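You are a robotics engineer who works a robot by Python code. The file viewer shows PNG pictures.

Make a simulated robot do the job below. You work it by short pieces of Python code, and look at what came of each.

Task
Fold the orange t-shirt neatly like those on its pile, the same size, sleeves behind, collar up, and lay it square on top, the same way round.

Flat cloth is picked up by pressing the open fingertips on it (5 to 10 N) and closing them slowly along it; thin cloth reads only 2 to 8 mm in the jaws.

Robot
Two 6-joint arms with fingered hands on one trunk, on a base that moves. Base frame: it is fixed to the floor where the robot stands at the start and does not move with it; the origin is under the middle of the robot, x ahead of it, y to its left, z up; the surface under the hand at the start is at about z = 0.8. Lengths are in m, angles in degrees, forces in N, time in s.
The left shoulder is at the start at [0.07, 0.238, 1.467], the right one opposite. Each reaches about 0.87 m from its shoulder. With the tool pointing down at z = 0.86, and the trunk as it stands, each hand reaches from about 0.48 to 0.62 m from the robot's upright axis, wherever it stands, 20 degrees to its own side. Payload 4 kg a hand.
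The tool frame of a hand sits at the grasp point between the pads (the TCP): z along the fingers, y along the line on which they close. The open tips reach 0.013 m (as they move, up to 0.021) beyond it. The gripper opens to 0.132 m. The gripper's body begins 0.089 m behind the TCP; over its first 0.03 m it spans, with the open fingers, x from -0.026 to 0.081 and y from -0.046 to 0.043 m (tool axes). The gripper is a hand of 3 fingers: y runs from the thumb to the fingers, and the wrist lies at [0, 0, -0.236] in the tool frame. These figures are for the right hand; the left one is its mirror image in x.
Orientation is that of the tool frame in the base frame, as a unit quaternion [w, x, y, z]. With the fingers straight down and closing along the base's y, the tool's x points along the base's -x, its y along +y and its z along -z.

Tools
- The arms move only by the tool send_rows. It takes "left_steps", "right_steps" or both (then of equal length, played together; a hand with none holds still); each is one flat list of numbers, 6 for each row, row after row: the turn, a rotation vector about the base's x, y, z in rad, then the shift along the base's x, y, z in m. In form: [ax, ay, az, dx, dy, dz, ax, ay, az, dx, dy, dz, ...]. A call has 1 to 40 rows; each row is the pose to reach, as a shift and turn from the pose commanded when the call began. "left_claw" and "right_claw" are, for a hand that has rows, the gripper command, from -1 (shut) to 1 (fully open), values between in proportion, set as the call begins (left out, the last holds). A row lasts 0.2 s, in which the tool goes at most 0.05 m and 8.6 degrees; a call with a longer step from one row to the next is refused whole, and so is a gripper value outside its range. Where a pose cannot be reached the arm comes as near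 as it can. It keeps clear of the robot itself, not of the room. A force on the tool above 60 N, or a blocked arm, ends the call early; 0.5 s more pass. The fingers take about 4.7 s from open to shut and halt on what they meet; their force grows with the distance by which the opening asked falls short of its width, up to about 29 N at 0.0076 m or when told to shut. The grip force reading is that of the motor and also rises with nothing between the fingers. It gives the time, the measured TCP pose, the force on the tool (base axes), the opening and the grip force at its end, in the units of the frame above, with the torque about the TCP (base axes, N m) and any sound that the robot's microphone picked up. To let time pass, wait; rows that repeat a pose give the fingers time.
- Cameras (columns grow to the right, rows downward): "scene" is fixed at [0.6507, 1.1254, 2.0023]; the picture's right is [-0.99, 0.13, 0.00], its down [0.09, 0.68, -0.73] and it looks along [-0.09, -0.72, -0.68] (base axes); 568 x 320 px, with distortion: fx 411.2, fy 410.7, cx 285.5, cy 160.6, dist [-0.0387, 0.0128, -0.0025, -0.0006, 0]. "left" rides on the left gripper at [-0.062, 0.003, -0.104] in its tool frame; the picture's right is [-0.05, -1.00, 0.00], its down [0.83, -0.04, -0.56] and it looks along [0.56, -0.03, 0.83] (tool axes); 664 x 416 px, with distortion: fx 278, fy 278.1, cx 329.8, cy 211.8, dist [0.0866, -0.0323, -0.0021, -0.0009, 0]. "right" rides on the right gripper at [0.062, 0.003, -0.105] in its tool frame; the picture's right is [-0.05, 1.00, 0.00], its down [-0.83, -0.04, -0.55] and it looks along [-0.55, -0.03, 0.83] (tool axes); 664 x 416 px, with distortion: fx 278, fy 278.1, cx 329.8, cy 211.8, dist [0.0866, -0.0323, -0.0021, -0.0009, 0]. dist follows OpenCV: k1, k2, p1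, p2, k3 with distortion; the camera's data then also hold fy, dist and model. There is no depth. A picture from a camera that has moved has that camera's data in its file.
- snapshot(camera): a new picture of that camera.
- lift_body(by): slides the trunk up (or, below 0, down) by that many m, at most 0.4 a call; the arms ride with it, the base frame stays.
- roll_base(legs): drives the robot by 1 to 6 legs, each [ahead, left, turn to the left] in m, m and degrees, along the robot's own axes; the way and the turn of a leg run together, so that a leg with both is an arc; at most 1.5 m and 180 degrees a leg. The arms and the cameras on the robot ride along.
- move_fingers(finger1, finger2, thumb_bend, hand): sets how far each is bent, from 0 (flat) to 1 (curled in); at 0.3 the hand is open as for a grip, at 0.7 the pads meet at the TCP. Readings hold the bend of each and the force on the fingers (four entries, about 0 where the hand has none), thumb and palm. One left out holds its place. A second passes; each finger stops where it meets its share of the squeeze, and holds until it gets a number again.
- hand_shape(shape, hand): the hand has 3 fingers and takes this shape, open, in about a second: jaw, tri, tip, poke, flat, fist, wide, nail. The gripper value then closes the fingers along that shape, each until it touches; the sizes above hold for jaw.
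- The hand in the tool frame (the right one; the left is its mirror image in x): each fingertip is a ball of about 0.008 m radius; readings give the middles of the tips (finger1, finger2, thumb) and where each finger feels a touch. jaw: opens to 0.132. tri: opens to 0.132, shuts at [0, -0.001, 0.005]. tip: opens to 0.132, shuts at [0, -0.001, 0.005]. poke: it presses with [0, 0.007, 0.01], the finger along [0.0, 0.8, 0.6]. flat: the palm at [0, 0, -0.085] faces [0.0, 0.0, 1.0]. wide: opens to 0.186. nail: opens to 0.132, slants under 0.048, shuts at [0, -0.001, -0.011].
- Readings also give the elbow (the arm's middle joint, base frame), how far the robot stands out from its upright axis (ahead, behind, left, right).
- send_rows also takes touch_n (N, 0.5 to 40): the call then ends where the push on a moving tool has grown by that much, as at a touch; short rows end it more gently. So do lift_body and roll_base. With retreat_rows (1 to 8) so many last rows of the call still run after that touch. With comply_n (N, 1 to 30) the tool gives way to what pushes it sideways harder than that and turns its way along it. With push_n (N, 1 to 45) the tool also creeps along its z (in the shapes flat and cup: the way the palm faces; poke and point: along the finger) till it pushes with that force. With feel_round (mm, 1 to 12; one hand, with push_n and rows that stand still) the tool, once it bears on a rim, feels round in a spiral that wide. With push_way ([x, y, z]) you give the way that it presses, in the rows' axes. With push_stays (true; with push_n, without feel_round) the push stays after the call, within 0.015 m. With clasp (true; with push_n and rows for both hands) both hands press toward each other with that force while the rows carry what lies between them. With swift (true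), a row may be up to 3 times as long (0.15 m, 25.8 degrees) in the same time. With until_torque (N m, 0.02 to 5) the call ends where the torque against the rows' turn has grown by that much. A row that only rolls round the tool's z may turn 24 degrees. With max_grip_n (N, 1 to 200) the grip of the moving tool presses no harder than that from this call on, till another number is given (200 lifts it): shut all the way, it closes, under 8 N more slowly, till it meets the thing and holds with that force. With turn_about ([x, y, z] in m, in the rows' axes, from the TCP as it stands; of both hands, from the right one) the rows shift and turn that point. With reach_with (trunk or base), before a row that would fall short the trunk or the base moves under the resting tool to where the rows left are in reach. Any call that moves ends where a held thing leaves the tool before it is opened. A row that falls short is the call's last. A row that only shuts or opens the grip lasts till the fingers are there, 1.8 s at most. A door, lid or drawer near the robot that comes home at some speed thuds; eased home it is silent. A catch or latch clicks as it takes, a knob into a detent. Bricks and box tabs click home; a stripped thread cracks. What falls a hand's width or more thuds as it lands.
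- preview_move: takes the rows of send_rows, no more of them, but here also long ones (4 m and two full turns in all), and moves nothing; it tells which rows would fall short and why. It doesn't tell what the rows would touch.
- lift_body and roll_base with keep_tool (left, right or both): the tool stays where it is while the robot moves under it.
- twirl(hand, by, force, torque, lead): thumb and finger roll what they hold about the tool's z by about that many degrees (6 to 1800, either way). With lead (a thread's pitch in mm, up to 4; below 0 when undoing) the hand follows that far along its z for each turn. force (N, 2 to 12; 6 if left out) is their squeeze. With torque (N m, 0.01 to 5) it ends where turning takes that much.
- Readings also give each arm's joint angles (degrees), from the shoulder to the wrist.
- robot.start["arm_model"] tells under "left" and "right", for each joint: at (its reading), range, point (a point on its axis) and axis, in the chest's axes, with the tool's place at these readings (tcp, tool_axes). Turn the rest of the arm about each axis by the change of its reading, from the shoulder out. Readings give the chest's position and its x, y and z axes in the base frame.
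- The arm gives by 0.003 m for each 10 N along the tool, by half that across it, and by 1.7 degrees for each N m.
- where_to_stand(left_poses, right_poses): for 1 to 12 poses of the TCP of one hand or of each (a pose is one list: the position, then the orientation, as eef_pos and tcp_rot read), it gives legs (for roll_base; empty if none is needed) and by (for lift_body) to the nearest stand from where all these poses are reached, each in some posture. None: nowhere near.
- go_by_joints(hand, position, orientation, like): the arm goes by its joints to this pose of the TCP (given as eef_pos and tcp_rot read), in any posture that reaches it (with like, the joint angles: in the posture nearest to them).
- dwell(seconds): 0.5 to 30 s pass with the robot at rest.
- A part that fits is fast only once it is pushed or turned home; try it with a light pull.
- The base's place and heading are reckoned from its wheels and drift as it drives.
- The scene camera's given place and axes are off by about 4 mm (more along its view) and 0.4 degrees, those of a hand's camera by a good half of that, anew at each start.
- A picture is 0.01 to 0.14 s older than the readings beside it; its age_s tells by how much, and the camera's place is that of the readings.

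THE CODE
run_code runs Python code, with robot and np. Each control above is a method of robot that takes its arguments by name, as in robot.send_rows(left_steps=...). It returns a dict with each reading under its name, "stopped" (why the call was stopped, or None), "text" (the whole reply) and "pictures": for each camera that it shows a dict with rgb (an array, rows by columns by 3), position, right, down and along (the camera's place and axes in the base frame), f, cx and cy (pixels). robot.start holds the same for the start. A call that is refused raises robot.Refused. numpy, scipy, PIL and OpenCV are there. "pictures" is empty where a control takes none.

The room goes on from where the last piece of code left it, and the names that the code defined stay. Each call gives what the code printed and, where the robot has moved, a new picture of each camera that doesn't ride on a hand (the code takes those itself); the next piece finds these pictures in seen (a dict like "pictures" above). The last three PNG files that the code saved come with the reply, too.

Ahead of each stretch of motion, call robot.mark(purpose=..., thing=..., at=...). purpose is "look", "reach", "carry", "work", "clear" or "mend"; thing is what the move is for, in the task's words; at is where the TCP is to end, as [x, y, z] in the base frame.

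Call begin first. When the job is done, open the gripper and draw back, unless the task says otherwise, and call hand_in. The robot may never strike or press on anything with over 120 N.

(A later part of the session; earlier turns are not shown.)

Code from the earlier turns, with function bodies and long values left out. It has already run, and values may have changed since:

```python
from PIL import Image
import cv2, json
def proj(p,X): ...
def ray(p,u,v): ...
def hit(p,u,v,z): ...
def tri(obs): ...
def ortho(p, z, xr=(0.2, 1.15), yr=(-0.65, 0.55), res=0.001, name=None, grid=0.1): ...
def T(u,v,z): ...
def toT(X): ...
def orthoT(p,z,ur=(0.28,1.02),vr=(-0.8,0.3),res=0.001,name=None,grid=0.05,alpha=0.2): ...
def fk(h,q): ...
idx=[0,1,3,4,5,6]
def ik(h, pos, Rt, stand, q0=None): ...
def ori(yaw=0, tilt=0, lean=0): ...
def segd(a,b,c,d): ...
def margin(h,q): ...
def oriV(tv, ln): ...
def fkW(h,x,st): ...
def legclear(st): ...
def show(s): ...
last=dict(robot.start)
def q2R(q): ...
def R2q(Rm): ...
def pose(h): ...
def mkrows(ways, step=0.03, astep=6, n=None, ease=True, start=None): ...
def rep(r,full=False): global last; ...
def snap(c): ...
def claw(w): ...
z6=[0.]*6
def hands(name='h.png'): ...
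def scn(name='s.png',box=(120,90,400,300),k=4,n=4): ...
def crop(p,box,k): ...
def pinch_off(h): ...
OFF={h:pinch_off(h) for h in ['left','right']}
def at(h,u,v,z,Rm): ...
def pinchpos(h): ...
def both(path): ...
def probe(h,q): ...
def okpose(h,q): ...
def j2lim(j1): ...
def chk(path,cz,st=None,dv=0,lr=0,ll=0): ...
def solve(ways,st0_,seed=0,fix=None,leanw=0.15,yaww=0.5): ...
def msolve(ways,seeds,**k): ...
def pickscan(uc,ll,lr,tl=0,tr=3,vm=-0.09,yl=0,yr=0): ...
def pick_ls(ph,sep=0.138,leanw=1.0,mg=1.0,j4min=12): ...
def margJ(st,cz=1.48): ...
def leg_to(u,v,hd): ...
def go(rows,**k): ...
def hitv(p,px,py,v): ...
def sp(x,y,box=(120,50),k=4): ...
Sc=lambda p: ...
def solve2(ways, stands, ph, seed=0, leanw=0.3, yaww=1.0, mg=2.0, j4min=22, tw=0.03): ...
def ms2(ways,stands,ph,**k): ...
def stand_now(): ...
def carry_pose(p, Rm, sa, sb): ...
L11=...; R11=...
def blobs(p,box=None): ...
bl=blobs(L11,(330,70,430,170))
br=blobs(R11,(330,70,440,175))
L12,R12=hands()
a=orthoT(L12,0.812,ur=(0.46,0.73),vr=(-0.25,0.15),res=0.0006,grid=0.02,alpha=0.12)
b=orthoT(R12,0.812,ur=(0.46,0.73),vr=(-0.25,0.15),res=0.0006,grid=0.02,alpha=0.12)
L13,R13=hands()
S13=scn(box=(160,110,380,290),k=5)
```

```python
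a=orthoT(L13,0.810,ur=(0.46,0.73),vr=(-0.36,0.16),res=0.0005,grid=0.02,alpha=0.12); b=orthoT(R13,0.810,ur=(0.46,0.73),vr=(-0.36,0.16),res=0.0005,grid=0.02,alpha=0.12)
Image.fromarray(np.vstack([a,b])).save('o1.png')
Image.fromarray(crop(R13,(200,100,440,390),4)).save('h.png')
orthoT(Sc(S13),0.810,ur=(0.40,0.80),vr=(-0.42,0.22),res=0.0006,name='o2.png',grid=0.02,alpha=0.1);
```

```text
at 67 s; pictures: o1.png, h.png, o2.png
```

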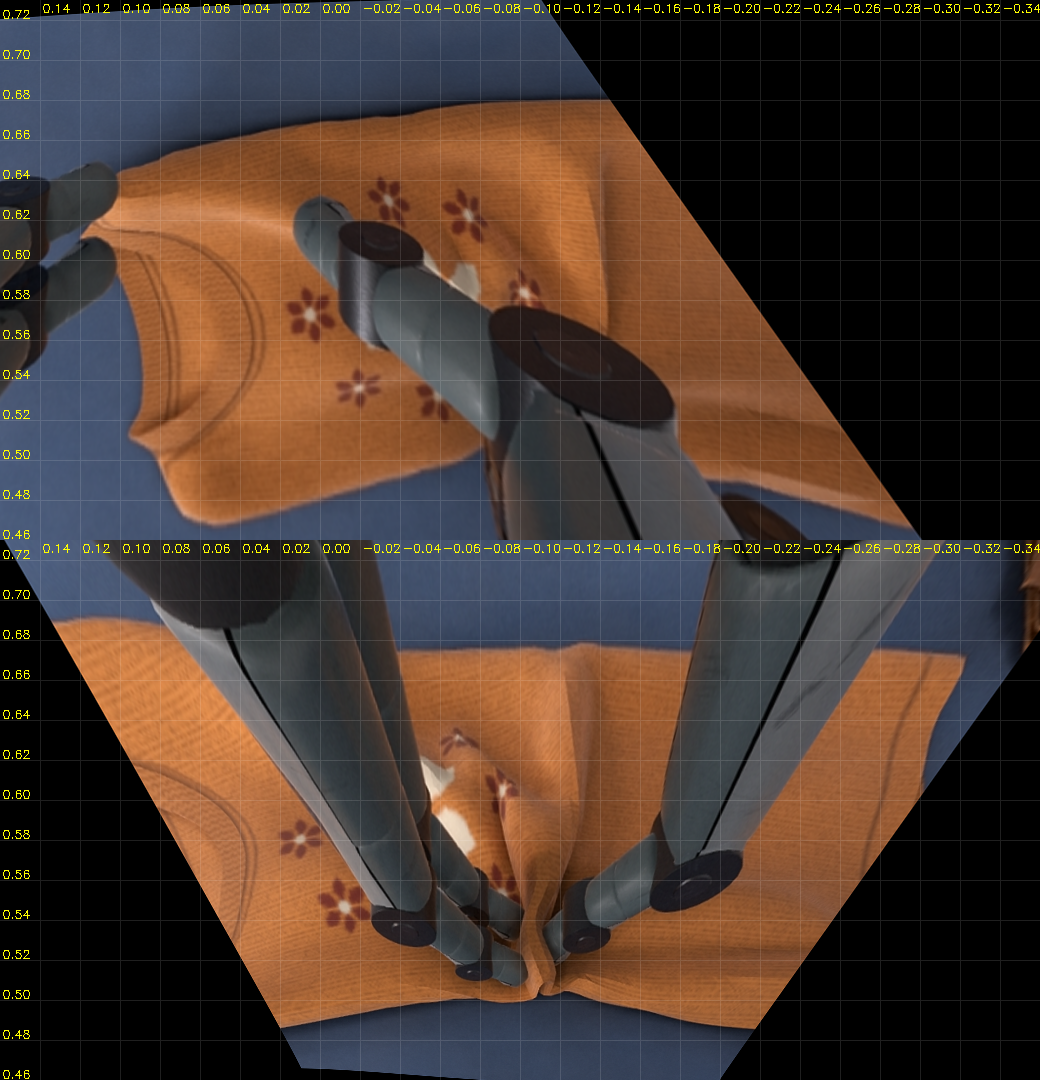

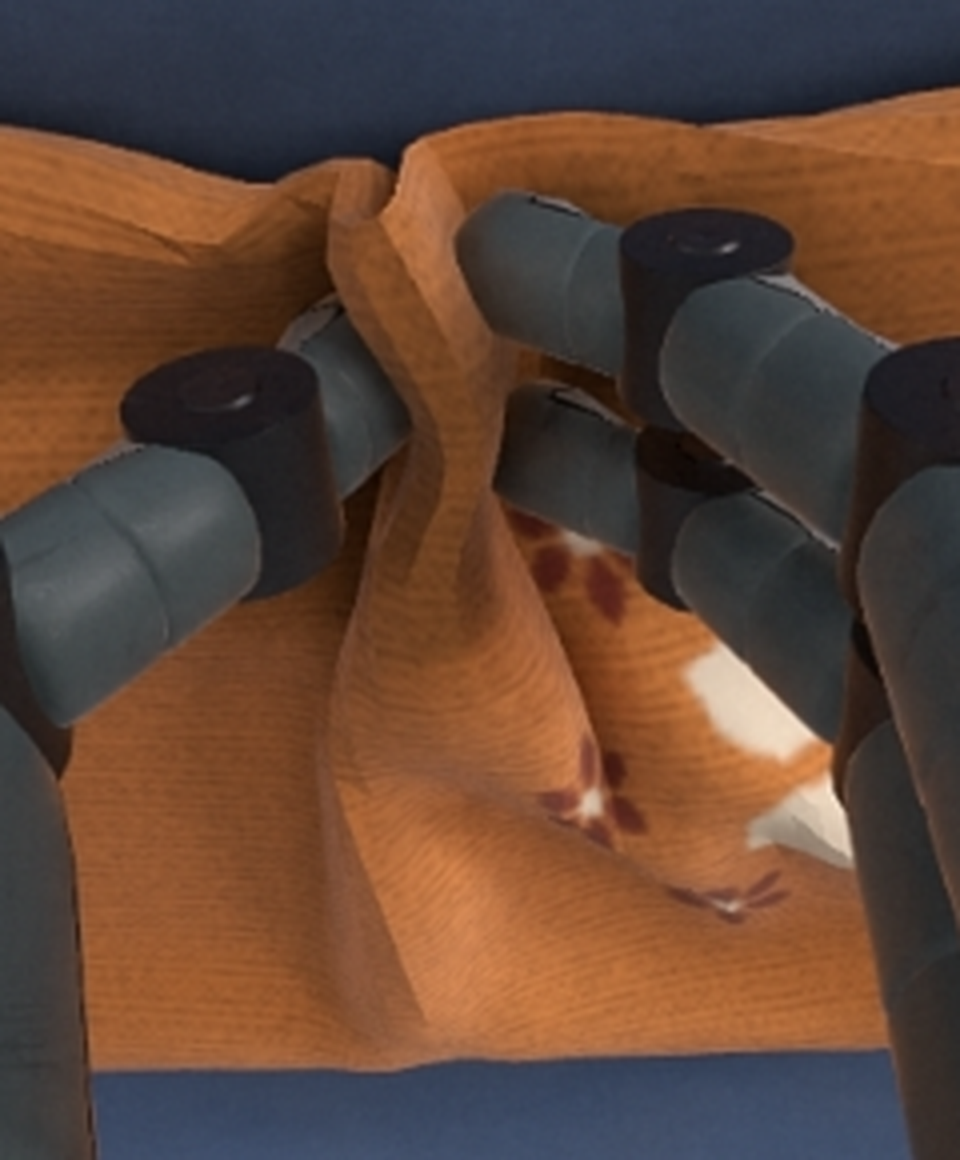

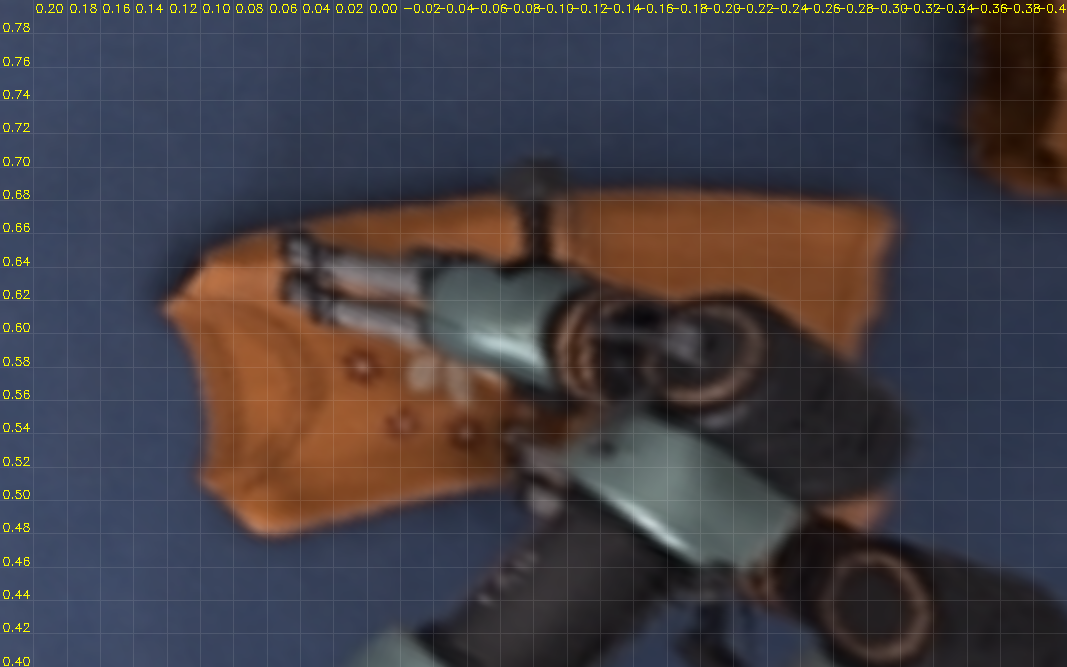

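```python
OFF['right']=pinch_off('right'); print(OFF['right'],pinchpos('right'))
def marg(h,p,Rm,st,q0=None):
    q,e,ea,pts=ik(h,p,Rm,st,q0 if q0 is not None else ([60,-15,0,30,0,-90,125] if h=='left' else [45,-12,0,55,20,-100,-100]))
    return q,e,q[1]-j2lim(q[0]),pts
sn=stand_now(); print(sn)
for ur in (0.02,0.035):
  for vr in (0.10,0.085,0.07):
    st=(ur,vr,sn[2],sn[3])
    q,e,m,pl=marg('left',T(0.657,-0.105,0.815),oriV(0,0),st)
    o=f'{ur} {vr} leg {legclear(np.array(st)):.3f} L {q[idx].round(0)} e{e:.0f} m{m:.1f}'
    for tv in (30,35,40,45):
        q,e,m,pr=marg('right',*at('right',0.526,-0.107,0.826,oriV(tv,0)),st); o+=f' | tv{tv} e{e:.0f} m{m:.1f} j6 {q[5]:.0f}'
    print(o)
```

```text
[-0.    -0.009  0.004] [ 0.526 -0.107  0.813]
[ 0.019  0.247 -5.6    1.219]
0.02 0.1 leg 0.049 L [ 69. -16.  11.  -6. -79. 129.] e4 m5.4 | tv30 e0 m-1.6 j6 -109 | tv35 e0 m1.0 j6 -108 | tv40 e0 m3.4 j6 -107 | tv45 e0 m5.7 j6 -106
0.02 0.085 leg 0.050 L [ 69. -15.  11.  -5. -80. 128.] e0 m6.4 | tv30 e0 m-3.6 j6 -108 | tv35 e0 m-1.0 j6 -108 | tv40 e0 m1.5 j6 -107 | tv45 e0 m3.8 j6 -106
0.02 0.07 leg 0.053 L [ 59. -14.  30.  -7. -89. 125.] e0 m5.9 | tv30 e0 m-5.7 j6 -108 | tv35 e0 m-3.0 j6 -108 | tv40 e0 m-0.5 j6 -107 | tv45 e0 m1.8 j6 -106
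0.035 0.1 leg 0.034 L [ 64. -17.  19.  -7. -84. 129.] e0 m3.8 | tv30 e0 m-2.7 j6 -111 | tv35 e0 m0.1 j6 -110 | tv40 e0 m2.6 j6 -110 | tv45 e0 m4.9 j6 -108
0.035 0.085 leg 0.036 L [ 57. -16.  32.  -9. -90. 127.] e0 m3.5 | tv30 e0 m-4.9 j6 -111 | tv35 e0 m-2.1 j6 -110 | tv40 e0 m0.5 j6 -109 | tv45 e0 m2.9 j6 -108
0.035 0.07 leg 0.039 L [ 53. -16.  40.  -9. -94. 125.] e0 m3.4 | tv30 e0 m-7.1 j6 -111 | tv35 e0 m-4.2 j6 -110 | tv40 e0 m-1.6 j6 -109 | tv45 e0 m0.8 j6 -108
at 67 s; pictures: none, as the robot has not moved
```

```python
robot.mark(purpose='reach',thing='orange t-shirt, middle of its far edge',at=T(0.657,-0.105,0.817).tolist())
rows=mkrows({'right':[at('right',0.526,-0.107,0.820,oriV(14,0)),at('right',0.526,-0.107,0.827,oriV(42,0))]},step=0.01,astep=6)
r=go(rows)
if r:
    lg=leg_to(0.028,0.09,stand_now()[2]); print(lg)
    r=rep(robot.roll_base(legs=[lg],keep_tool='right')); print(stand_now(),pinchpos('right'))
    L14,R14=hands(); S14=scn(box=(160,110,380,290),k=5)
    orthoT(L14,0.810,ur=(0.46,0.73),vr=(-0.36,0.16),res=0.0005,grid=0.02,alpha=0.12,name='o1.png')
```

```text
t 69.1 stopped None chest [-0.0468, 0.2396, 1.2186]
  left [0.657 0.055 0.889] z-> [-0.01  0.   -1.  ] F [-0.1 -0.7  0.3] w 0.0509 gf 0.1 ff [0.0, 0.0, 0.0, 0.0, 0.1, 0.0] q [60.2, -16.9, 0.0, 40.5, -8.4, -102.0, 125.4]
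  right [ 0.526 -0.103  0.832] z-> [-0.    0.67 -0.74] F [-1.1 -0.5 -0.1] w 0.0062 gf 29.1 ff [0.0, 0.0, 0.0, 0.0, 0.0, 0.0] q [52.3, 3.5, 0.0, 36.4, 40.9, -105.7, -110.5]
  pinch [0.657 0.054 0.884] [ 0.526 -0.106  0.823]
[0.06947390409404967, -0.14113916734411466, 0.0]
t 72.9 stopped None chest [0.0107, 0.0954, 1.2186]
  left [ 0.67  -0.099  0.888] z-> [-0.01  0.   -1.  ] F [-0.2 -0.8  0.5] w 0.0509 gf 0.0 ff [0.0, 0.1, 0.0, 0.1, 0.0, 0.0] q [60.2, -16.9, 0.0, 40.5, -8.4, -102.0, 125.4]
  right [ 0.528 -0.1    0.832] z-> [-0.    0.67 -0.74] F [-1.5 -0.7 -0.3] w 0.0062 gf 29.1 ff [0.0, 0.0, 0.1, 0.0, 0.0, 0.0] q [34.6, -12.7, 0.0, 65.8, 32.3, -109.5, -95.8]
[ 0.037  0.091 -5.4    1.219] [ 0.528 -0.103  0.823]
at 73 s; pictures: scene, h.png, s.png, o1.png
```

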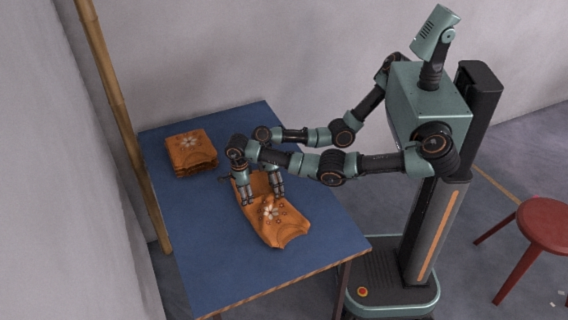

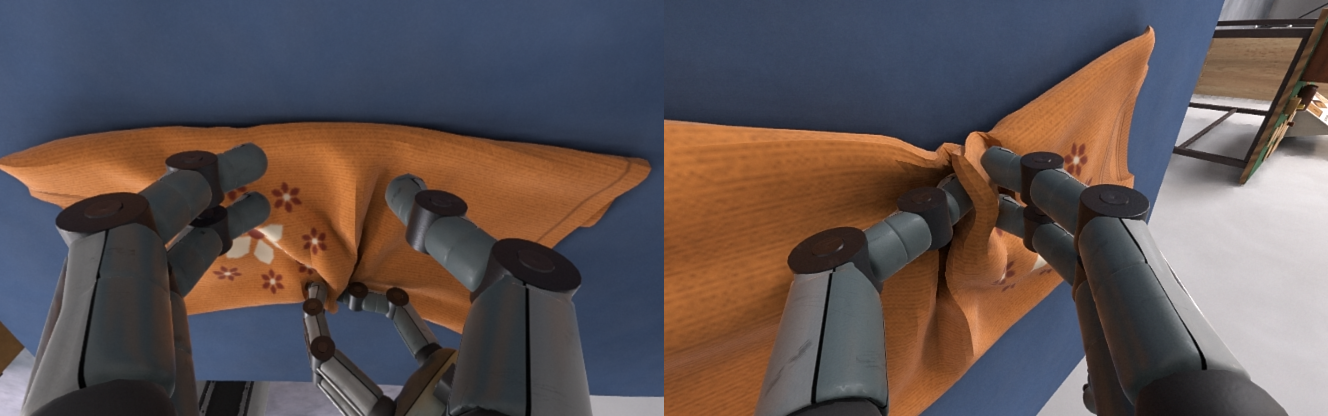

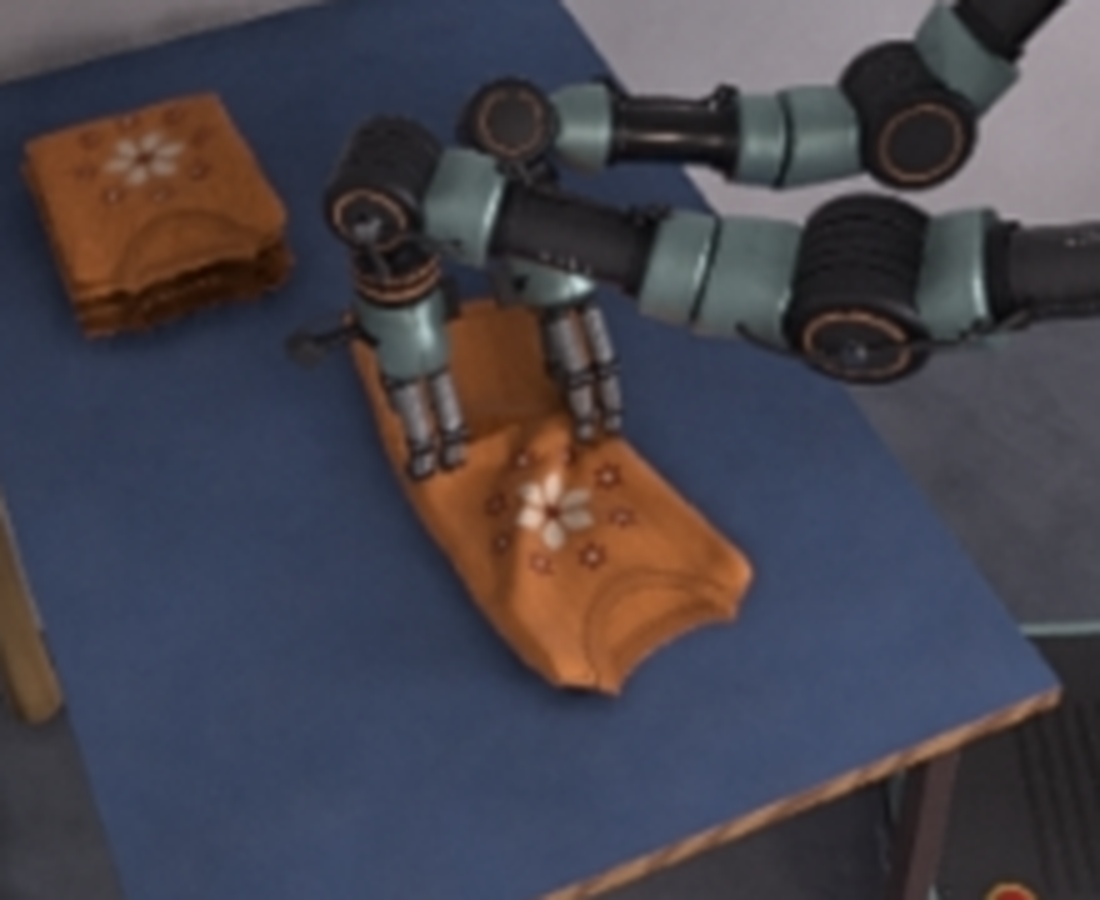

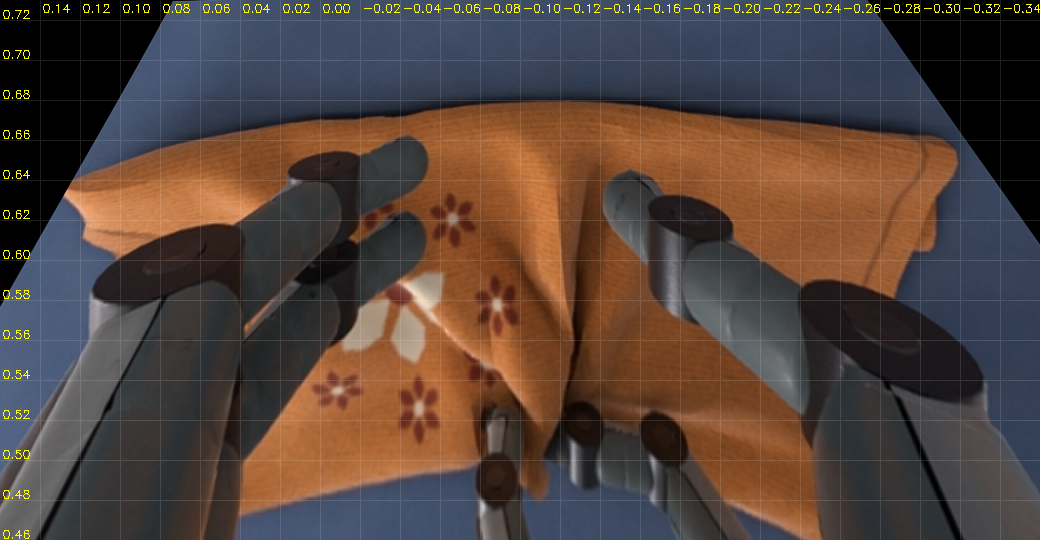

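```python
r=go(mkrows({'left':[(T(0.658,-0.098,0.823),oriV(0,0))]},step=0.016))
if r:
    rep(robot.send_rows(left_steps=z6*6,push_n=8))
    rep(robot.send_rows(left_steps=z6*10,push_n=8,left_claw=-1)); print(last['left_fingertips'],pinchpos('left'),pinchpos('right'))
    L15,R15=hands(); S15=scn(box=(160,110,380,290),k=5)
```

```text
t 74.7 stopped None chest [0.0107, 0.0953, 1.2186]
  left [ 0.658 -0.098  0.822] z-> [-0.  0. -1.] F [-0.1 -1.   0.6] w 0.0509 gf 0.1 ff [0.0, 0.0, 0.0, 0.0, 0.0, 0.0] q [54.6, -17.1, 0.0, 38.9, -9.9, -94.5, 125.6]
  right [ 0.528 -0.1    0.831] z-> [-0.    0.67 -0.74] F [-1.2 -0.6 -0.1] w 0.0062 gf 29.1 ff [0.0, 0.1, 0.0, 0.0, 0.0, 0.1] q [34.6, -12.6, 0.0, 65.7, 32.3, -109.5, -95.8]
  pinch [ 0.658 -0.099  0.818] [ 0.528 -0.103  0.823]
t 76.2 stopped None chest [0.009, 0.0955, 1.2186]
  left [ 0.658 -0.099  0.817] z-> [ 0.  0. -1.] F [-1.7  0.9  8.6] w 0.0522 gf 0.0 ff [0.0, 0.0, 0.0, 0.0, 0.0, 0.0] q [55.4, -17.0, 0.0, 36.2, -9.6, -92.6, 126.0]
  right [ 0.527 -0.1    0.832] z-> [-0.    0.67 -0.74] F [-1.2 -0.6 -0.5] w 0.0062 gf 29.3 ff [0.0, 0.0, 0.1, 0.0, 0.0, 0.0] q [34.7, -12.6, 0.0, 65.4, 32.4, -109.4, -95.9]
t 82.1 stopped None chest [0.0093, 0.0953, 1.2186]
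  left [ 0.658 -0.099  0.816] z-> [-0. -0. -1.] F [-1.5 -0.6  7.2] w 0.0106 gf 29.3 ff [0.1, 0.0, 0.0, 0.0, 0.0, 0.0] q [55.1, -16.9, 0.0, 36.5, -9.5, -92.6, 125.8]
  right [ 0.527 -0.1    0.832] z-> [-0.    0.67 -0.74] F [-0.8 -0.6 -0.5] w 0.0062 gf 29.0 ff [0.0, 0.0, 0.0, 0.1, 0.1, 0.0] q [34.7, -12.6, 0.0, 65.5, 32.4, -109.4, -95.9]
[[-0.0115, -0.0028, 0.0031], [0.012, 0.0004, 0.0021], [-0.0004, -0.0174, 0.0028]] [ 0.658 -0.108  0.813] [ 0.527 -0.103  0.823]
at 82 s; pictures: scene, h.png, s.png
```

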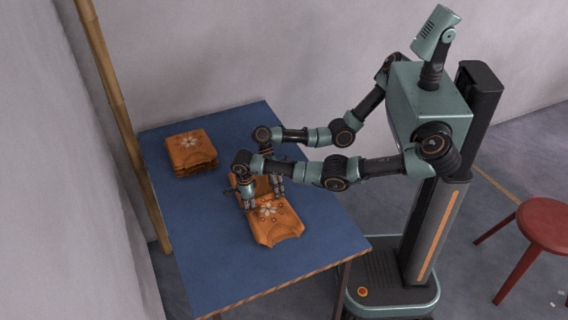

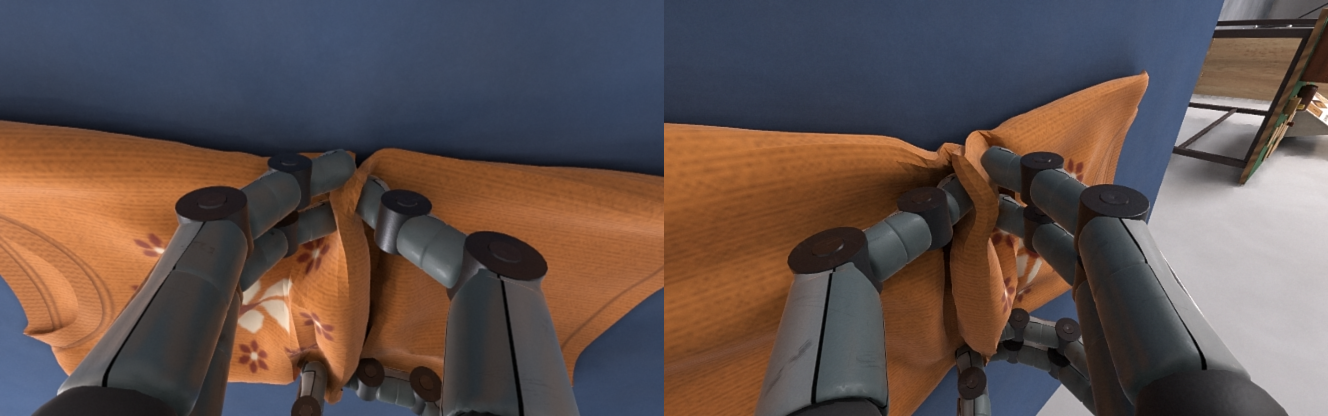

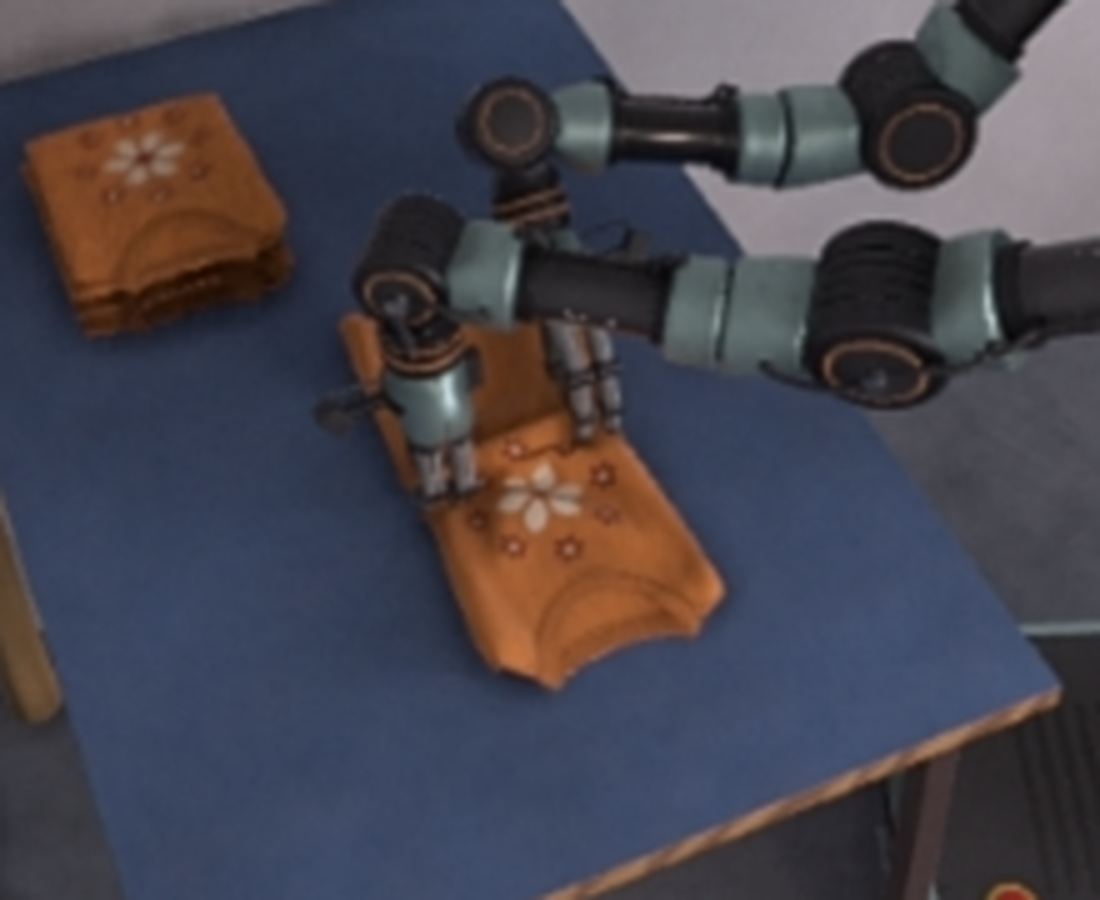

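```python
OFF={h:pinch_off(h) for h in ['left','right']}
robot.mark(purpose='carry',thing='orange t-shirt, folded in half, to its pile',at=T(0.845,-0.575,0.872).tolist())
r=go(mkrows({'left':[at('left',0.661,-0.106,0.83,oriV(0,0))],'right':[at('right',0.527,-0.106,0.83,oriV(42,0))]},n=2))
if r:
    rep(robot.lift_body(by=0.215)); print(pinchpos('left'),pinchpos('right'))
    L16,R16=hands(); S16=scn(box=(160,80,380,260),k=5)
```

```text
t 83.3 stopped None chest [0.0107, 0.0954, 1.2186]
  left [ 0.66  -0.096  0.829] z-> [-0.  0. -1.] F [-0.5 -0.9  0.4] w 0.0091 gf 29.4 ff [0.1, 0.1, 0.1, 0.0, 0.0, 0.0] q [55.2, -16.9, 0.0, 38.9, -9.6, -95.2, 125.9]
  right [ 0.527 -0.103  0.838] z-> [-0.01  0.67 -0.75] F [-1.1 -0.4 -0.4] w 0.0062 gf 28.9 ff [0.1, 0.1, 0.0, 0.0, 0.1, 0.1] q [35.0, -12.6, 0.0, 66.5, 32.2, -110.7, -95.1]
  pinch [ 0.66  -0.106  0.826] [ 0.527 -0.106  0.83 ]
t 86.7 stopped None chest [0.0117, 0.0953, 1.4329]
  left [ 0.661 -0.097  1.043] z-> [-0.  0. -1.] F [-0.5 -0.8  0.1] w 0.0091 gf 29.1 ff [0.1, 0.0, 0.0, 0.0, 0.0, 0.1] q [55.1, -16.9, 0.0, 39.1, -9.7, -95.3, 125.9]
  right [ 0.528 -0.103  1.052] z-> [-0.01  0.67 -0.75] F [-0.7 -0.3 -0.4] w 0.0061 gf 28.8 ff [0.0, 0.0, 0.1, 0.0, 0.0, 0.1] q [34.9, -12.6, 0.0, 66.8, 32.1, -110.7, -95.0]
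[ 0.661 -0.106  1.04 ] [ 0.528 -0.106  1.044]
at 88 s; pictures: scene, h.png, s.png
```

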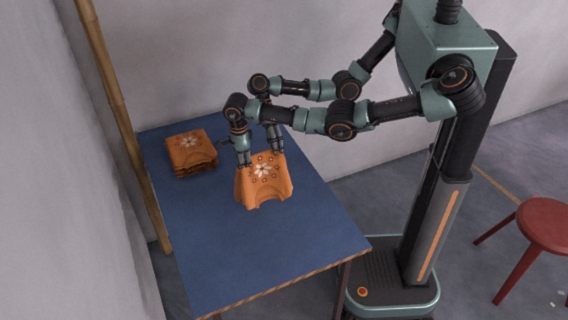

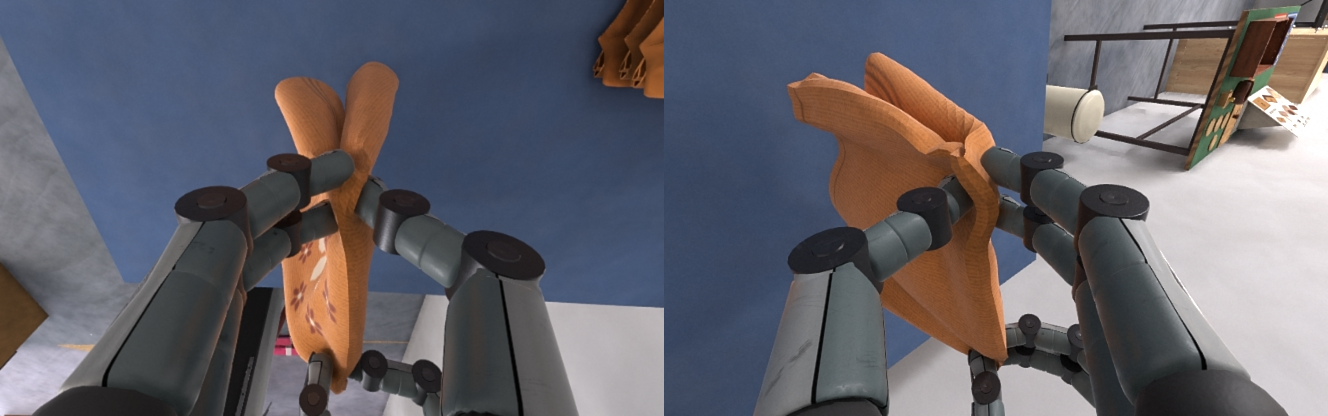

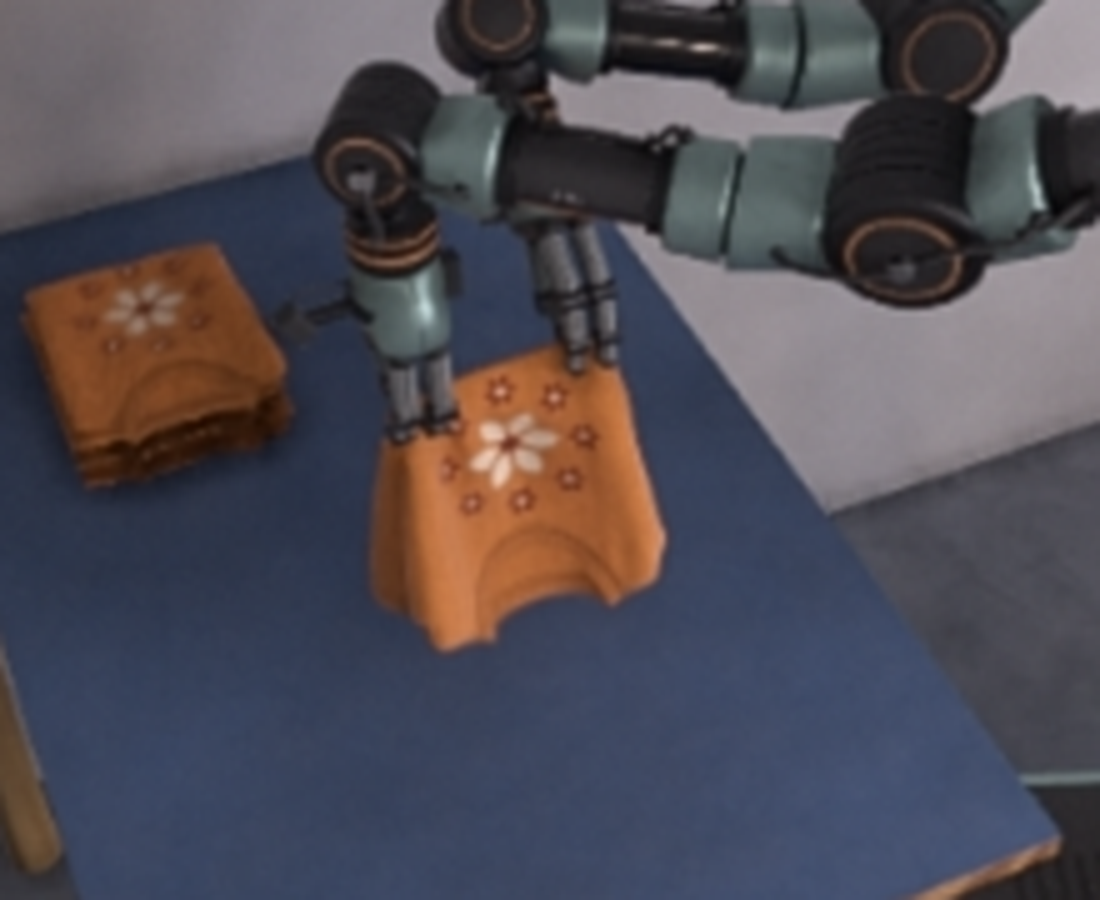

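```python
Image.fromarray(np.hstack([crop(L16,(240,40,440,260),4),crop(R16,(100,30,360,250),4)])).save('h.png')
S16=scn(box=(215,135,305,220),k=11,n=8)
Ss=Sc(S16)
for h in ['left','right']:
    p,Rm=pose(h); print(h,(proj(Ss,p+Rm@pinch_off(h))-[160,80]+.5)*5)
for n,xy in [('far collar tip',(492,642)),('near collar tip',(616,606)),('far shoulder',(443,653)),('near shoulder',(660,578)),('near bulge',(666,540)),('far hem',(376,598)),('flower',(512,442))]:
    print(n,[hitv(Ss,*sp(*xy,(160,80),5),v) for v in (-0.07,-0.09,-0.12)])
for n,p,xy in [('L collar side',L16,(290,78)),('L hem side',L16,(378,62)),('R hem',R16,(125,85)),('R collar',R16,(208,53))]:
    print(n,[toT(hit(p,*xy,z)) for z in (0.83,0.85,0.87)])
```

```text
left [414.561 415.302]
right [593.306 357.683]
far collar tip [array([ 0.629, -0.07 ,  0.824]), array([ 0.622, -0.09 ,  0.799]), array([ 0.612, -0.12 ,  0.762])]
near collar tip [array([ 0.527, -0.07 ,  0.817]), array([ 0.518, -0.09 ,  0.792]), array([ 0.505, -0.12 ,  0.754])]
far shoulder [array([ 0.668, -0.07 ,  0.831]), array([ 0.662, -0.09 ,  0.806]), array([ 0.653, -0.12 ,  0.769])]
near shoulder [array([ 0.49 , -0.07 ,  0.832]), array([ 0.481, -0.09 ,  0.807]), array([ 0.466, -0.12 ,  0.77 ])]
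near bulge [array([ 0.486, -0.07 ,  0.872]), array([ 0.476, -0.09 ,  0.849]), array([ 0.461, -0.12 ,  0.813])]
far hem [array([ 0.713, -0.07 ,  0.913]), array([ 0.708, -0.09 ,  0.89 ]), array([ 0.7  , -0.12 ,  0.856])]
flower [array([ 0.604, -0.07 ,  1.024]), array([ 0.597, -0.09 ,  1.003]), array([ 0.586, -0.12 ,  0.972])]
L collar side [array([ 0.673, -0.053,  0.83 ]), array([ 0.677, -0.056,  0.85 ]), array([ 0.68 , -0.058,  0.87 ])]
L hem side [array([ 0.692, -0.141,  0.83 ]), array([ 0.694, -0.138,  0.85 ]), array([ 0.696, -0.135,  0.87 ])]
R hem [array([ 0.503, -0.125,  0.83 ]), array([ 0.5  , -0.128,  0.85 ]), array([ 0.498, -0.131,  0.87 ])]
R collar [array([ 0.485, -0.051,  0.83 ]), array([ 0.484, -0.059,  0.85 ]), array([ 0.483, -0.067,  0.87 ])]
at 89 s; pictures: h.png, s.png
```

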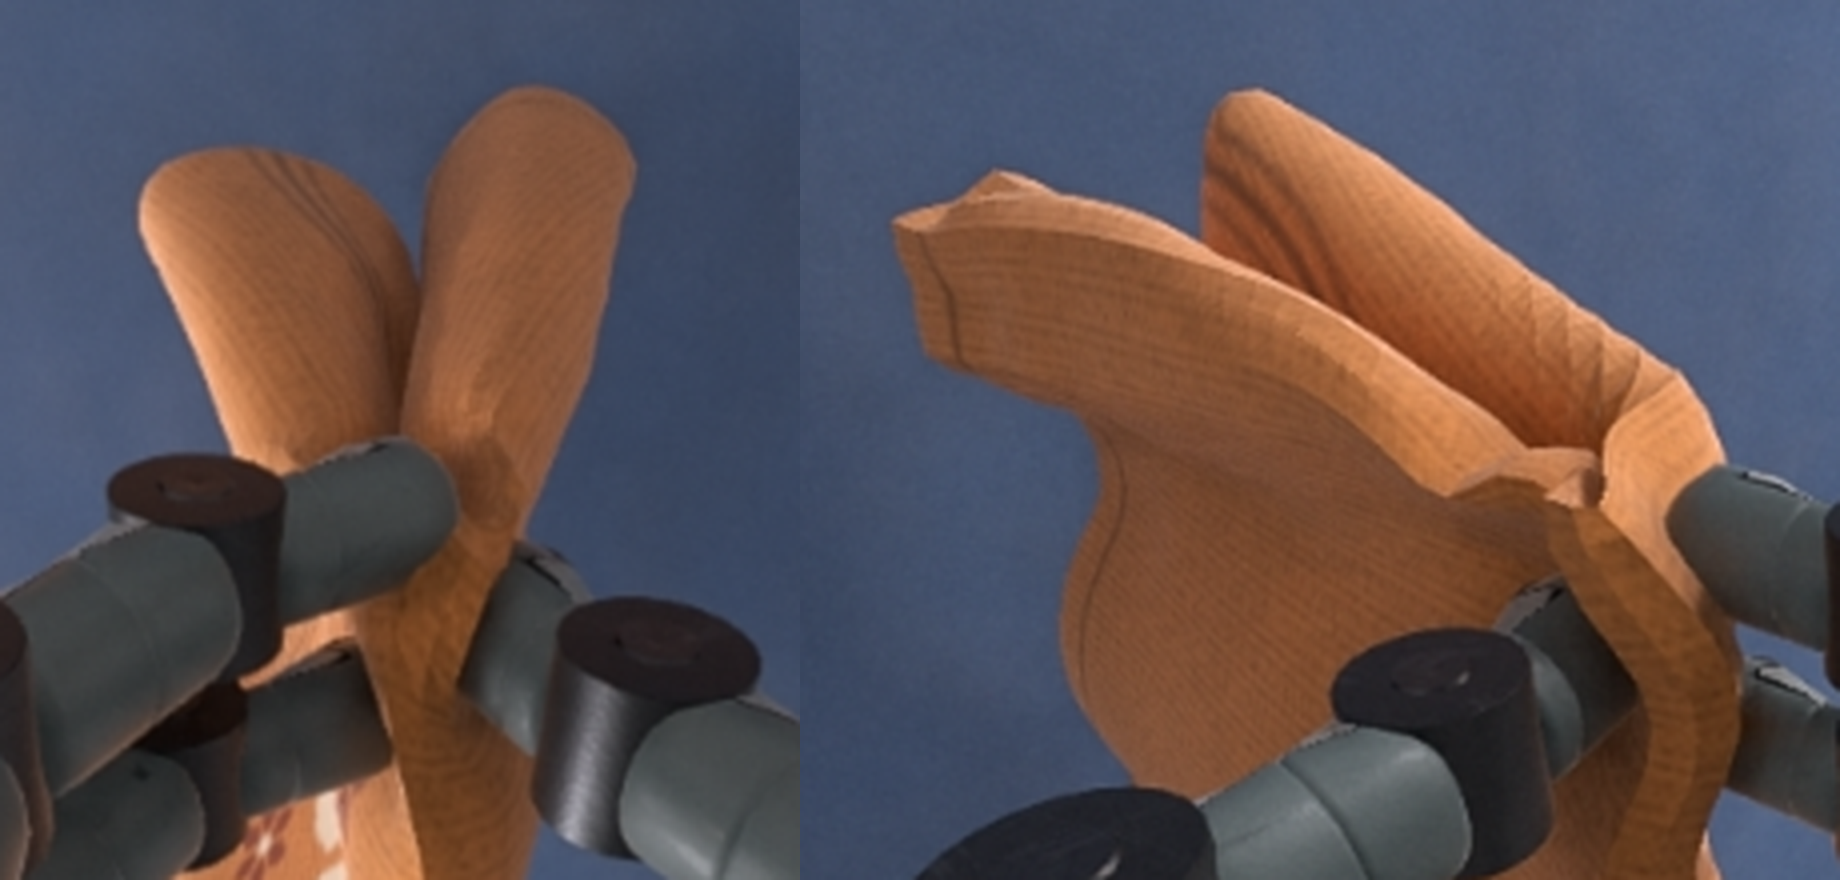

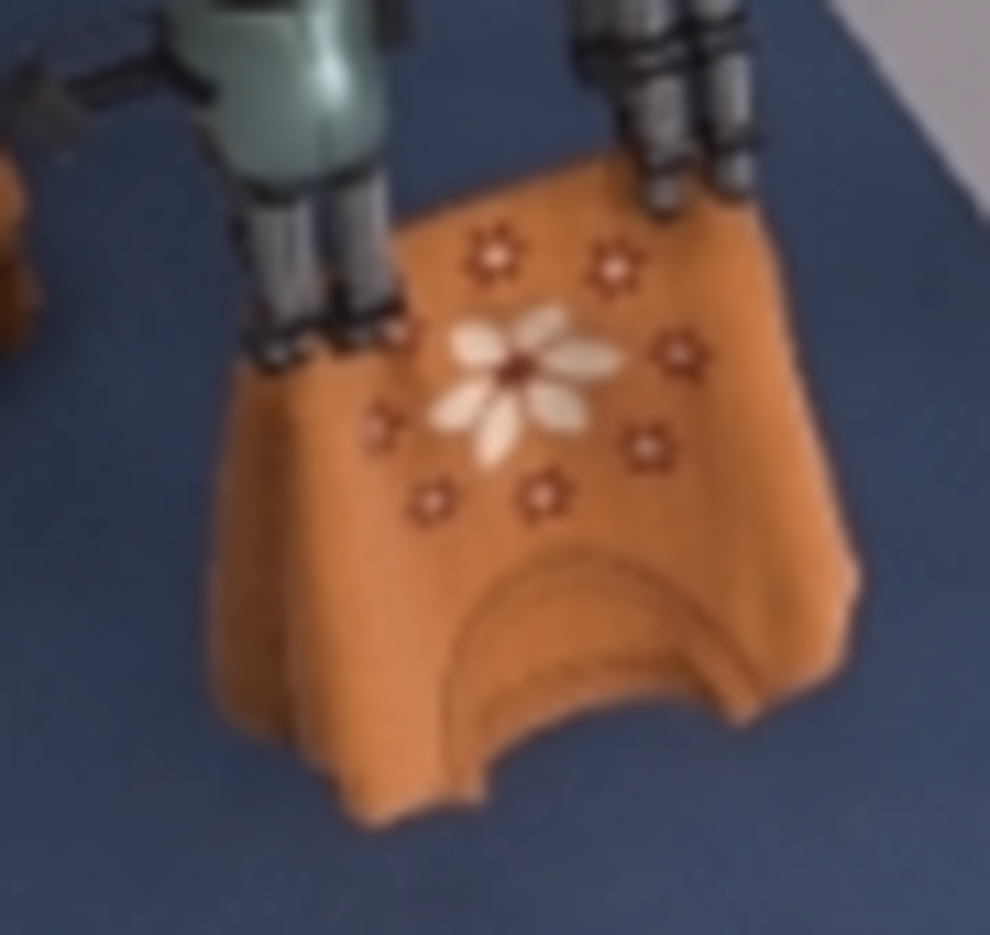

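```python
UL,UR=0.845,0.711
for ph in (22.7,32,40):
    for v0,z0 in [(-0.50,0.965),(-0.46,0.995)]:
        print('start',v0,z0)
        ms2([(0,(UL,v0,z0),(UR,v0,z0),(-20,30),(0,50)),(0,(UL,-0.57,0.875),(UR,-0.57,0.875),(-14,15),(0,22))],[[0.24,-0.3]],ph,mg=2.5,j4min=24)
```

```text
start -0.5 0.965
phi 22.7 cost 3.7
 stand [ 0.147 -0.347 -5.4    1.187] leg 0.320
    0 left [  76.   -8.   30.    5. -102.  121.] err [-0.  0. -0.] tv -7 yaw -0 lean -0 wrist [ 0.845 -0.469  1.199]
    0 right [  60.  -18.   48.   36. -112.  -83.] err [ 0.  0. -0.] tv 43 yaw -0 lean 1 wrist [ 0.716 -0.66   1.139]
    0 left [ 70. -12.  24.   4. -81. 123.] err [-0.  0.  0.] tv -14 yaw -0 lean -7 wrist [ 0.816 -0.512  1.102]
    0 right [  58.  -18.   44.   13. -107.  -94.] err [ 0. -0. -0.] tv 22 yaw -0 lean 2 wrist [ 0.718 -0.659  1.094]
start -0.46 0.995
phi 22.7 cost 5.2
 stand [ 0.138 -0.343 -5.4    1.125] leg 0.320
    0 left [  87.   -5.   24.    4. -109.  119.] err [-0.  0. -0.] tv -5 yaw -0 lean -0 wrist [ 0.845 -0.441  1.231]
    0 right [  70.  -19.   42.   48. -112.  -74.] err [ 0. -0.  0.] tv 50 yaw -0 lean 3 wrist [ 0.72  -0.641  1.147]
    0 left [ 75. -12.  24.   4. -85. 124.] err [-0.  0.  0.] tv -14 yaw -0 lean -8 wrist [ 0.811 -0.512  1.102]
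    0 right [  64.  -17.   44.   15. -112.  -91.] err [ 0. -0. -0.] tv 22 yaw -0 lean 1 wrist [ 0.714 -0.659  1.094]
start -0.5 0.965
phi 32 cost 1.2
 stand [  0.19   -0.264 -14.7     1.214] leg 0.221
    0 left [  69.   -9.   38.   -3. -108.  129.] err [-0.  0.  0.] tv -0 yaw -0 lean -0 wrist [ 0.845 -0.5    1.201]
    0 right [  62.  -18.   40.   35. -112.  -94.] err [ 0. -0. -0.] tv 43 yaw -0 lean 0 wrist [ 0.713 -0.66   1.139]
    0 left [ 68. -10.  24.   6. -82. 130.] err [-0.  0.  0.] tv -14 yaw -0 lean -1 wrist [ 0.84  -0.513  1.104]
    0 right [  60.  -18.   36.   12. -103. -104.] err [-0. -0.  0.] tv 22 yaw -0 lean 0 wrist [ 0.711 -0.658  1.094]
start -0.46 0.995
phi 32 cost 2.5
 stand [  0.178  -0.254 -14.7     1.177] leg 0.219
    0 left [  82.   -8.   24.   -8. -112.  127.] err [-0.  0.  0.] tv 8 yaw -0 lean 0 wrist [ 0.845 -0.495  1.229]
    0 right [  69.  -19.   33.   45. -112.  -88.] err [ 0. -0.  0.] tv 50 yaw -0 lean 2 wrist [ 0.716 -0.641  1.147]
    0 left [ 71. -10.  24.   4. -83. 131.] err [-0.  0.  0.] tv -14 yaw -0 lean -5 wrist [ 0.827 -0.512  1.104]
    0 right [  65.  -18.   33.   10. -104. -103.] err [-0. -0.  0.] tv 18 yaw -0 lean 0 wrist [ 0.711 -0.644  1.099]
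start -0.5 0.965
phi 40 cost 0.7
 stand [  0.224  -0.178 -22.7     1.178] leg 0.118
    0 left [  73.   -8.   38.   -2. -111.  137.] err [-0.  0.  0.] tv -0 yaw -0 lean -0 wrist [ 0.845 -0.498  1.201]
    0 right [  75.  -20.   26.   28. -112. -102.] err [ 0. -0. -0.] tv 33 yaw -0 lean 1 wrist [ 0.713 -0.629  1.163]
    0 left [ 71.  -9.  24.   6. -85. 138.] err [-0.  0.  0.] tv -14 yaw -0 lean -1 wrist [ 0.843 -0.513  1.104]
    0 right [  70.  -19.   24.    8. -100. -111.] err [-0. -0.  0.] tv 15 yaw 0 lean -1 wrist [ 0.709 -0.632  1.103]
start -0.46 0.995
phi 40 cost 1.7
 stand [  0.232  -0.179 -22.7     1.24 ] leg 0.113
    0 left [  76.  -10.   24.  -13. -112.  136.] err [ 0. -0. -0.] tv 16 yaw 0 lean -0 wrist [ 0.845 -0.524  1.223]
    0 right [  68.  -19.   27.   39. -111. -102.] err [ 0. -0. -0.] tv 48 yaw -0 lean 0 wrist [ 0.712 -0.635  1.154]
    0 left [ 65. -10.  24.   4. -78. 138.] err [-0.  0.  0.] tv -14 yaw -0 lean -2 wrist [ 0.835 -0.513  1.104]
    0 right [  64.  -18.   24.    7.  -94. -113.] err [-0. -0.  0.] tv 15 yaw 0 lean -2 wrist [ 0.705 -0.633  1.103]
at 89 s; pictures: none, as the robot has not moved
```

```python
OFF={h:pinch_off(h) for h in ['left','right']}; print(OFF)
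def lay(v,z,tl,tr,ll=0,lr=0,du=0,dvl=0,dzl=0): return {'left':at('left',UL+du,v+dvl,z+dzl,oriV(tl,ll)),'right':at('right',UR+du,v,z,oriV(tr,lr))}
def chkl(Ws,st,pr=True):
    mm=99
    for w in Ws:
        o=''
        for h in ['left','right']:
            q,e,m,pts=marg(h,*w[h],st,[75,-10,0,25,0,-100,128] if h=='left' else [65,-18,0,35,30,-105,-95])
            mm=min(mm,m-e,(115+q[5])/1.5,(q[3]-10)/5); o+=f' {h} {q[idx].round(0)} e{e:.0f} m{m:.1f} wr {toT(pts[5])[1]:.3f}'
        if pr: print(o)
    return mm
Ws=[lay(-0.47,0.995,4,48,-2,0),lay(-0.52,0.945,-6,36,-4,0),lay(-0.573,0.875,-14,20,-6,0)]
res=[]
for ph in (30,35,40):
    for ur in np.array([-0.012,0,0.012])+0.178+(ph-32)*0.0065:
        for vr in np.array([-0.012,0,0.012])-0.254+(ph-32)*0.0094:
            for cz in (1.19,1.22,1.25):
                res.append((round(chkl([Ws[0],Ws[2]],(ur,vr,17.3-ph,cz),False),1),ph,round(ur,3),round(vr,3),cz))
res.sort(reverse=True); print(np.array(res[:8]))
b=res[0]; chkl(Ws,(b[2],b[3],17.3-b[1],b[4]))
```

```text
{'left': array([-0.   , -0.01 ,  0.002]), 'right': array([ 0.   , -0.008,  0.004])}
[[ 1.6   30.     0.177 -0.273  1.25 ]
 [ 1.6   30.     0.165 -0.273  1.19 ]
 [ 1.4   30.     0.153 -0.285  1.19 ]
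 [ 1.3   30.     0.177 -0.261  1.22 ]
 [ 1.1   30.     0.165 -0.285  1.25 ]
 [ 1.    35.     0.21  -0.214  1.25 ]
 [ 1.    30.     0.165 -0.285  1.22 ]
 [ 0.8   30.     0.177 -0.273  1.22 ]]
 left [  67.   -8.   43.   -8. -111.  125.] e0 m12.7 wr -0.477 right [  60.  -19.   41.   40. -110.  -91.] e0 m1.6 wr -0.643
 left [ 62.  -9.  42.  -2. -98. 128.] e0 m11.1 wr -0.486 right [  60.  -17.   37.   28. -107.  -98.] e0 m3.0 wr -0.655
 left [ 66. -11.  21.   3. -74. 128.] e0 m10.3 wr -0.506 right [  59.  -17.   32.   11.  -97. -104.] e0 m2.8 wr -0.648
at 89 s; pictures: none, as the robot has not moved
```

```python
F=np.array([0.177,-0.275,-12.7,1.24]); sn=stand_now()
w0=lay(-0.478,0.997,6,46,-2,0)
W={h:[carry_pose(*w0[h],F,sn)] for h in w0}
for h in W: print(h,toT(W[h][0][0]))
r=go(mkrows(W,step=0.02,astep=3))
if r:
    l1=leg_to(0.04,-0.04,-9.0); keep=last
    last=dict(last); last['robot x, y, heading']=[*T(0.04,-0.04,0)[:2],-9.0]; l2=leg_to(F[0],F[1]+0.17,F[2]); last=keep
    print(l1,l2)
    r=rep(robot.roll_base(legs=[l1,l2])); print(stand_now(),pinchpos('left'),pinchpos('right'))
    L17,R17=hands(); S17=scn(box=(110,30,390,250),k=4)
```

```text
left [ 0.724 -0.016  1.193]
right [ 0.592 -0.04   1.199]
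t 92.6 stopped None chest [0.0122, 0.0959, 1.4329]
  left [ 0.724 -0.016  1.194] z-> [ 0.02  0.11 -0.99] F [-0.1 -1.1  0.3] w 0.009 gf 28.8 ff [0.0, 0.1, 0.1, 0.0, 0.0, 0.0] q [68.4, -9.8, 0.0, 42.7, -10.3, -113.0, 124.9]
  right [ 0.592 -0.041  1.2  ] z-> [-0.09  0.72 -0.69] F [-0.8 -0.3 -0.7] w 0.0056 gf 29.0 ff [0.1, 0.0, 0.0, 0.0, 0.1, 0.0] q [58.2, -19.2, 0.0, 48.3, 38.7, -113.4, -88.4]
  pinch [ 0.725 -0.025  1.191] [ 0.593 -0.044  1.192]
[0.05722958845203113, -0.11797335446072645, -3.5999999999999996] [0.15148714131840738, 0.007323831221775976, -3.6999999999999993]
t 95.8 stopped None chest [0.204, -0.0479, 1.4329]
  left [ 0.845 -0.296  1.194] z-> [ 0.04  0.1  -0.99] F [-0.3 -1.   0.5] w 0.009 gf 29.0 ff [0.0, 0.1, 0.1, 0.1, 0.0, 0.0] q [68.4, -9.8, 0.0, 42.7, -10.3, -113.0, 125.0]
  right [ 0.712 -0.304  1.2  ] z-> [ 0.01  0.72 -0.69] F [-0.6 -0.  -1. ] w 0.0056 gf 28.8 ff [0.1, 0.1, 0.0, 0.0, 0.0, 0.0] q [58.1, -19.2, 0.0, 48.5, 38.6, -113.5, -88.4]
[  0.17   -0.104 -12.3     1.433] [ 0.846 -0.306  1.19 ] [ 0.712 -0.307  1.191]
at 97 s; pictures: scene, h.png, s.png
```

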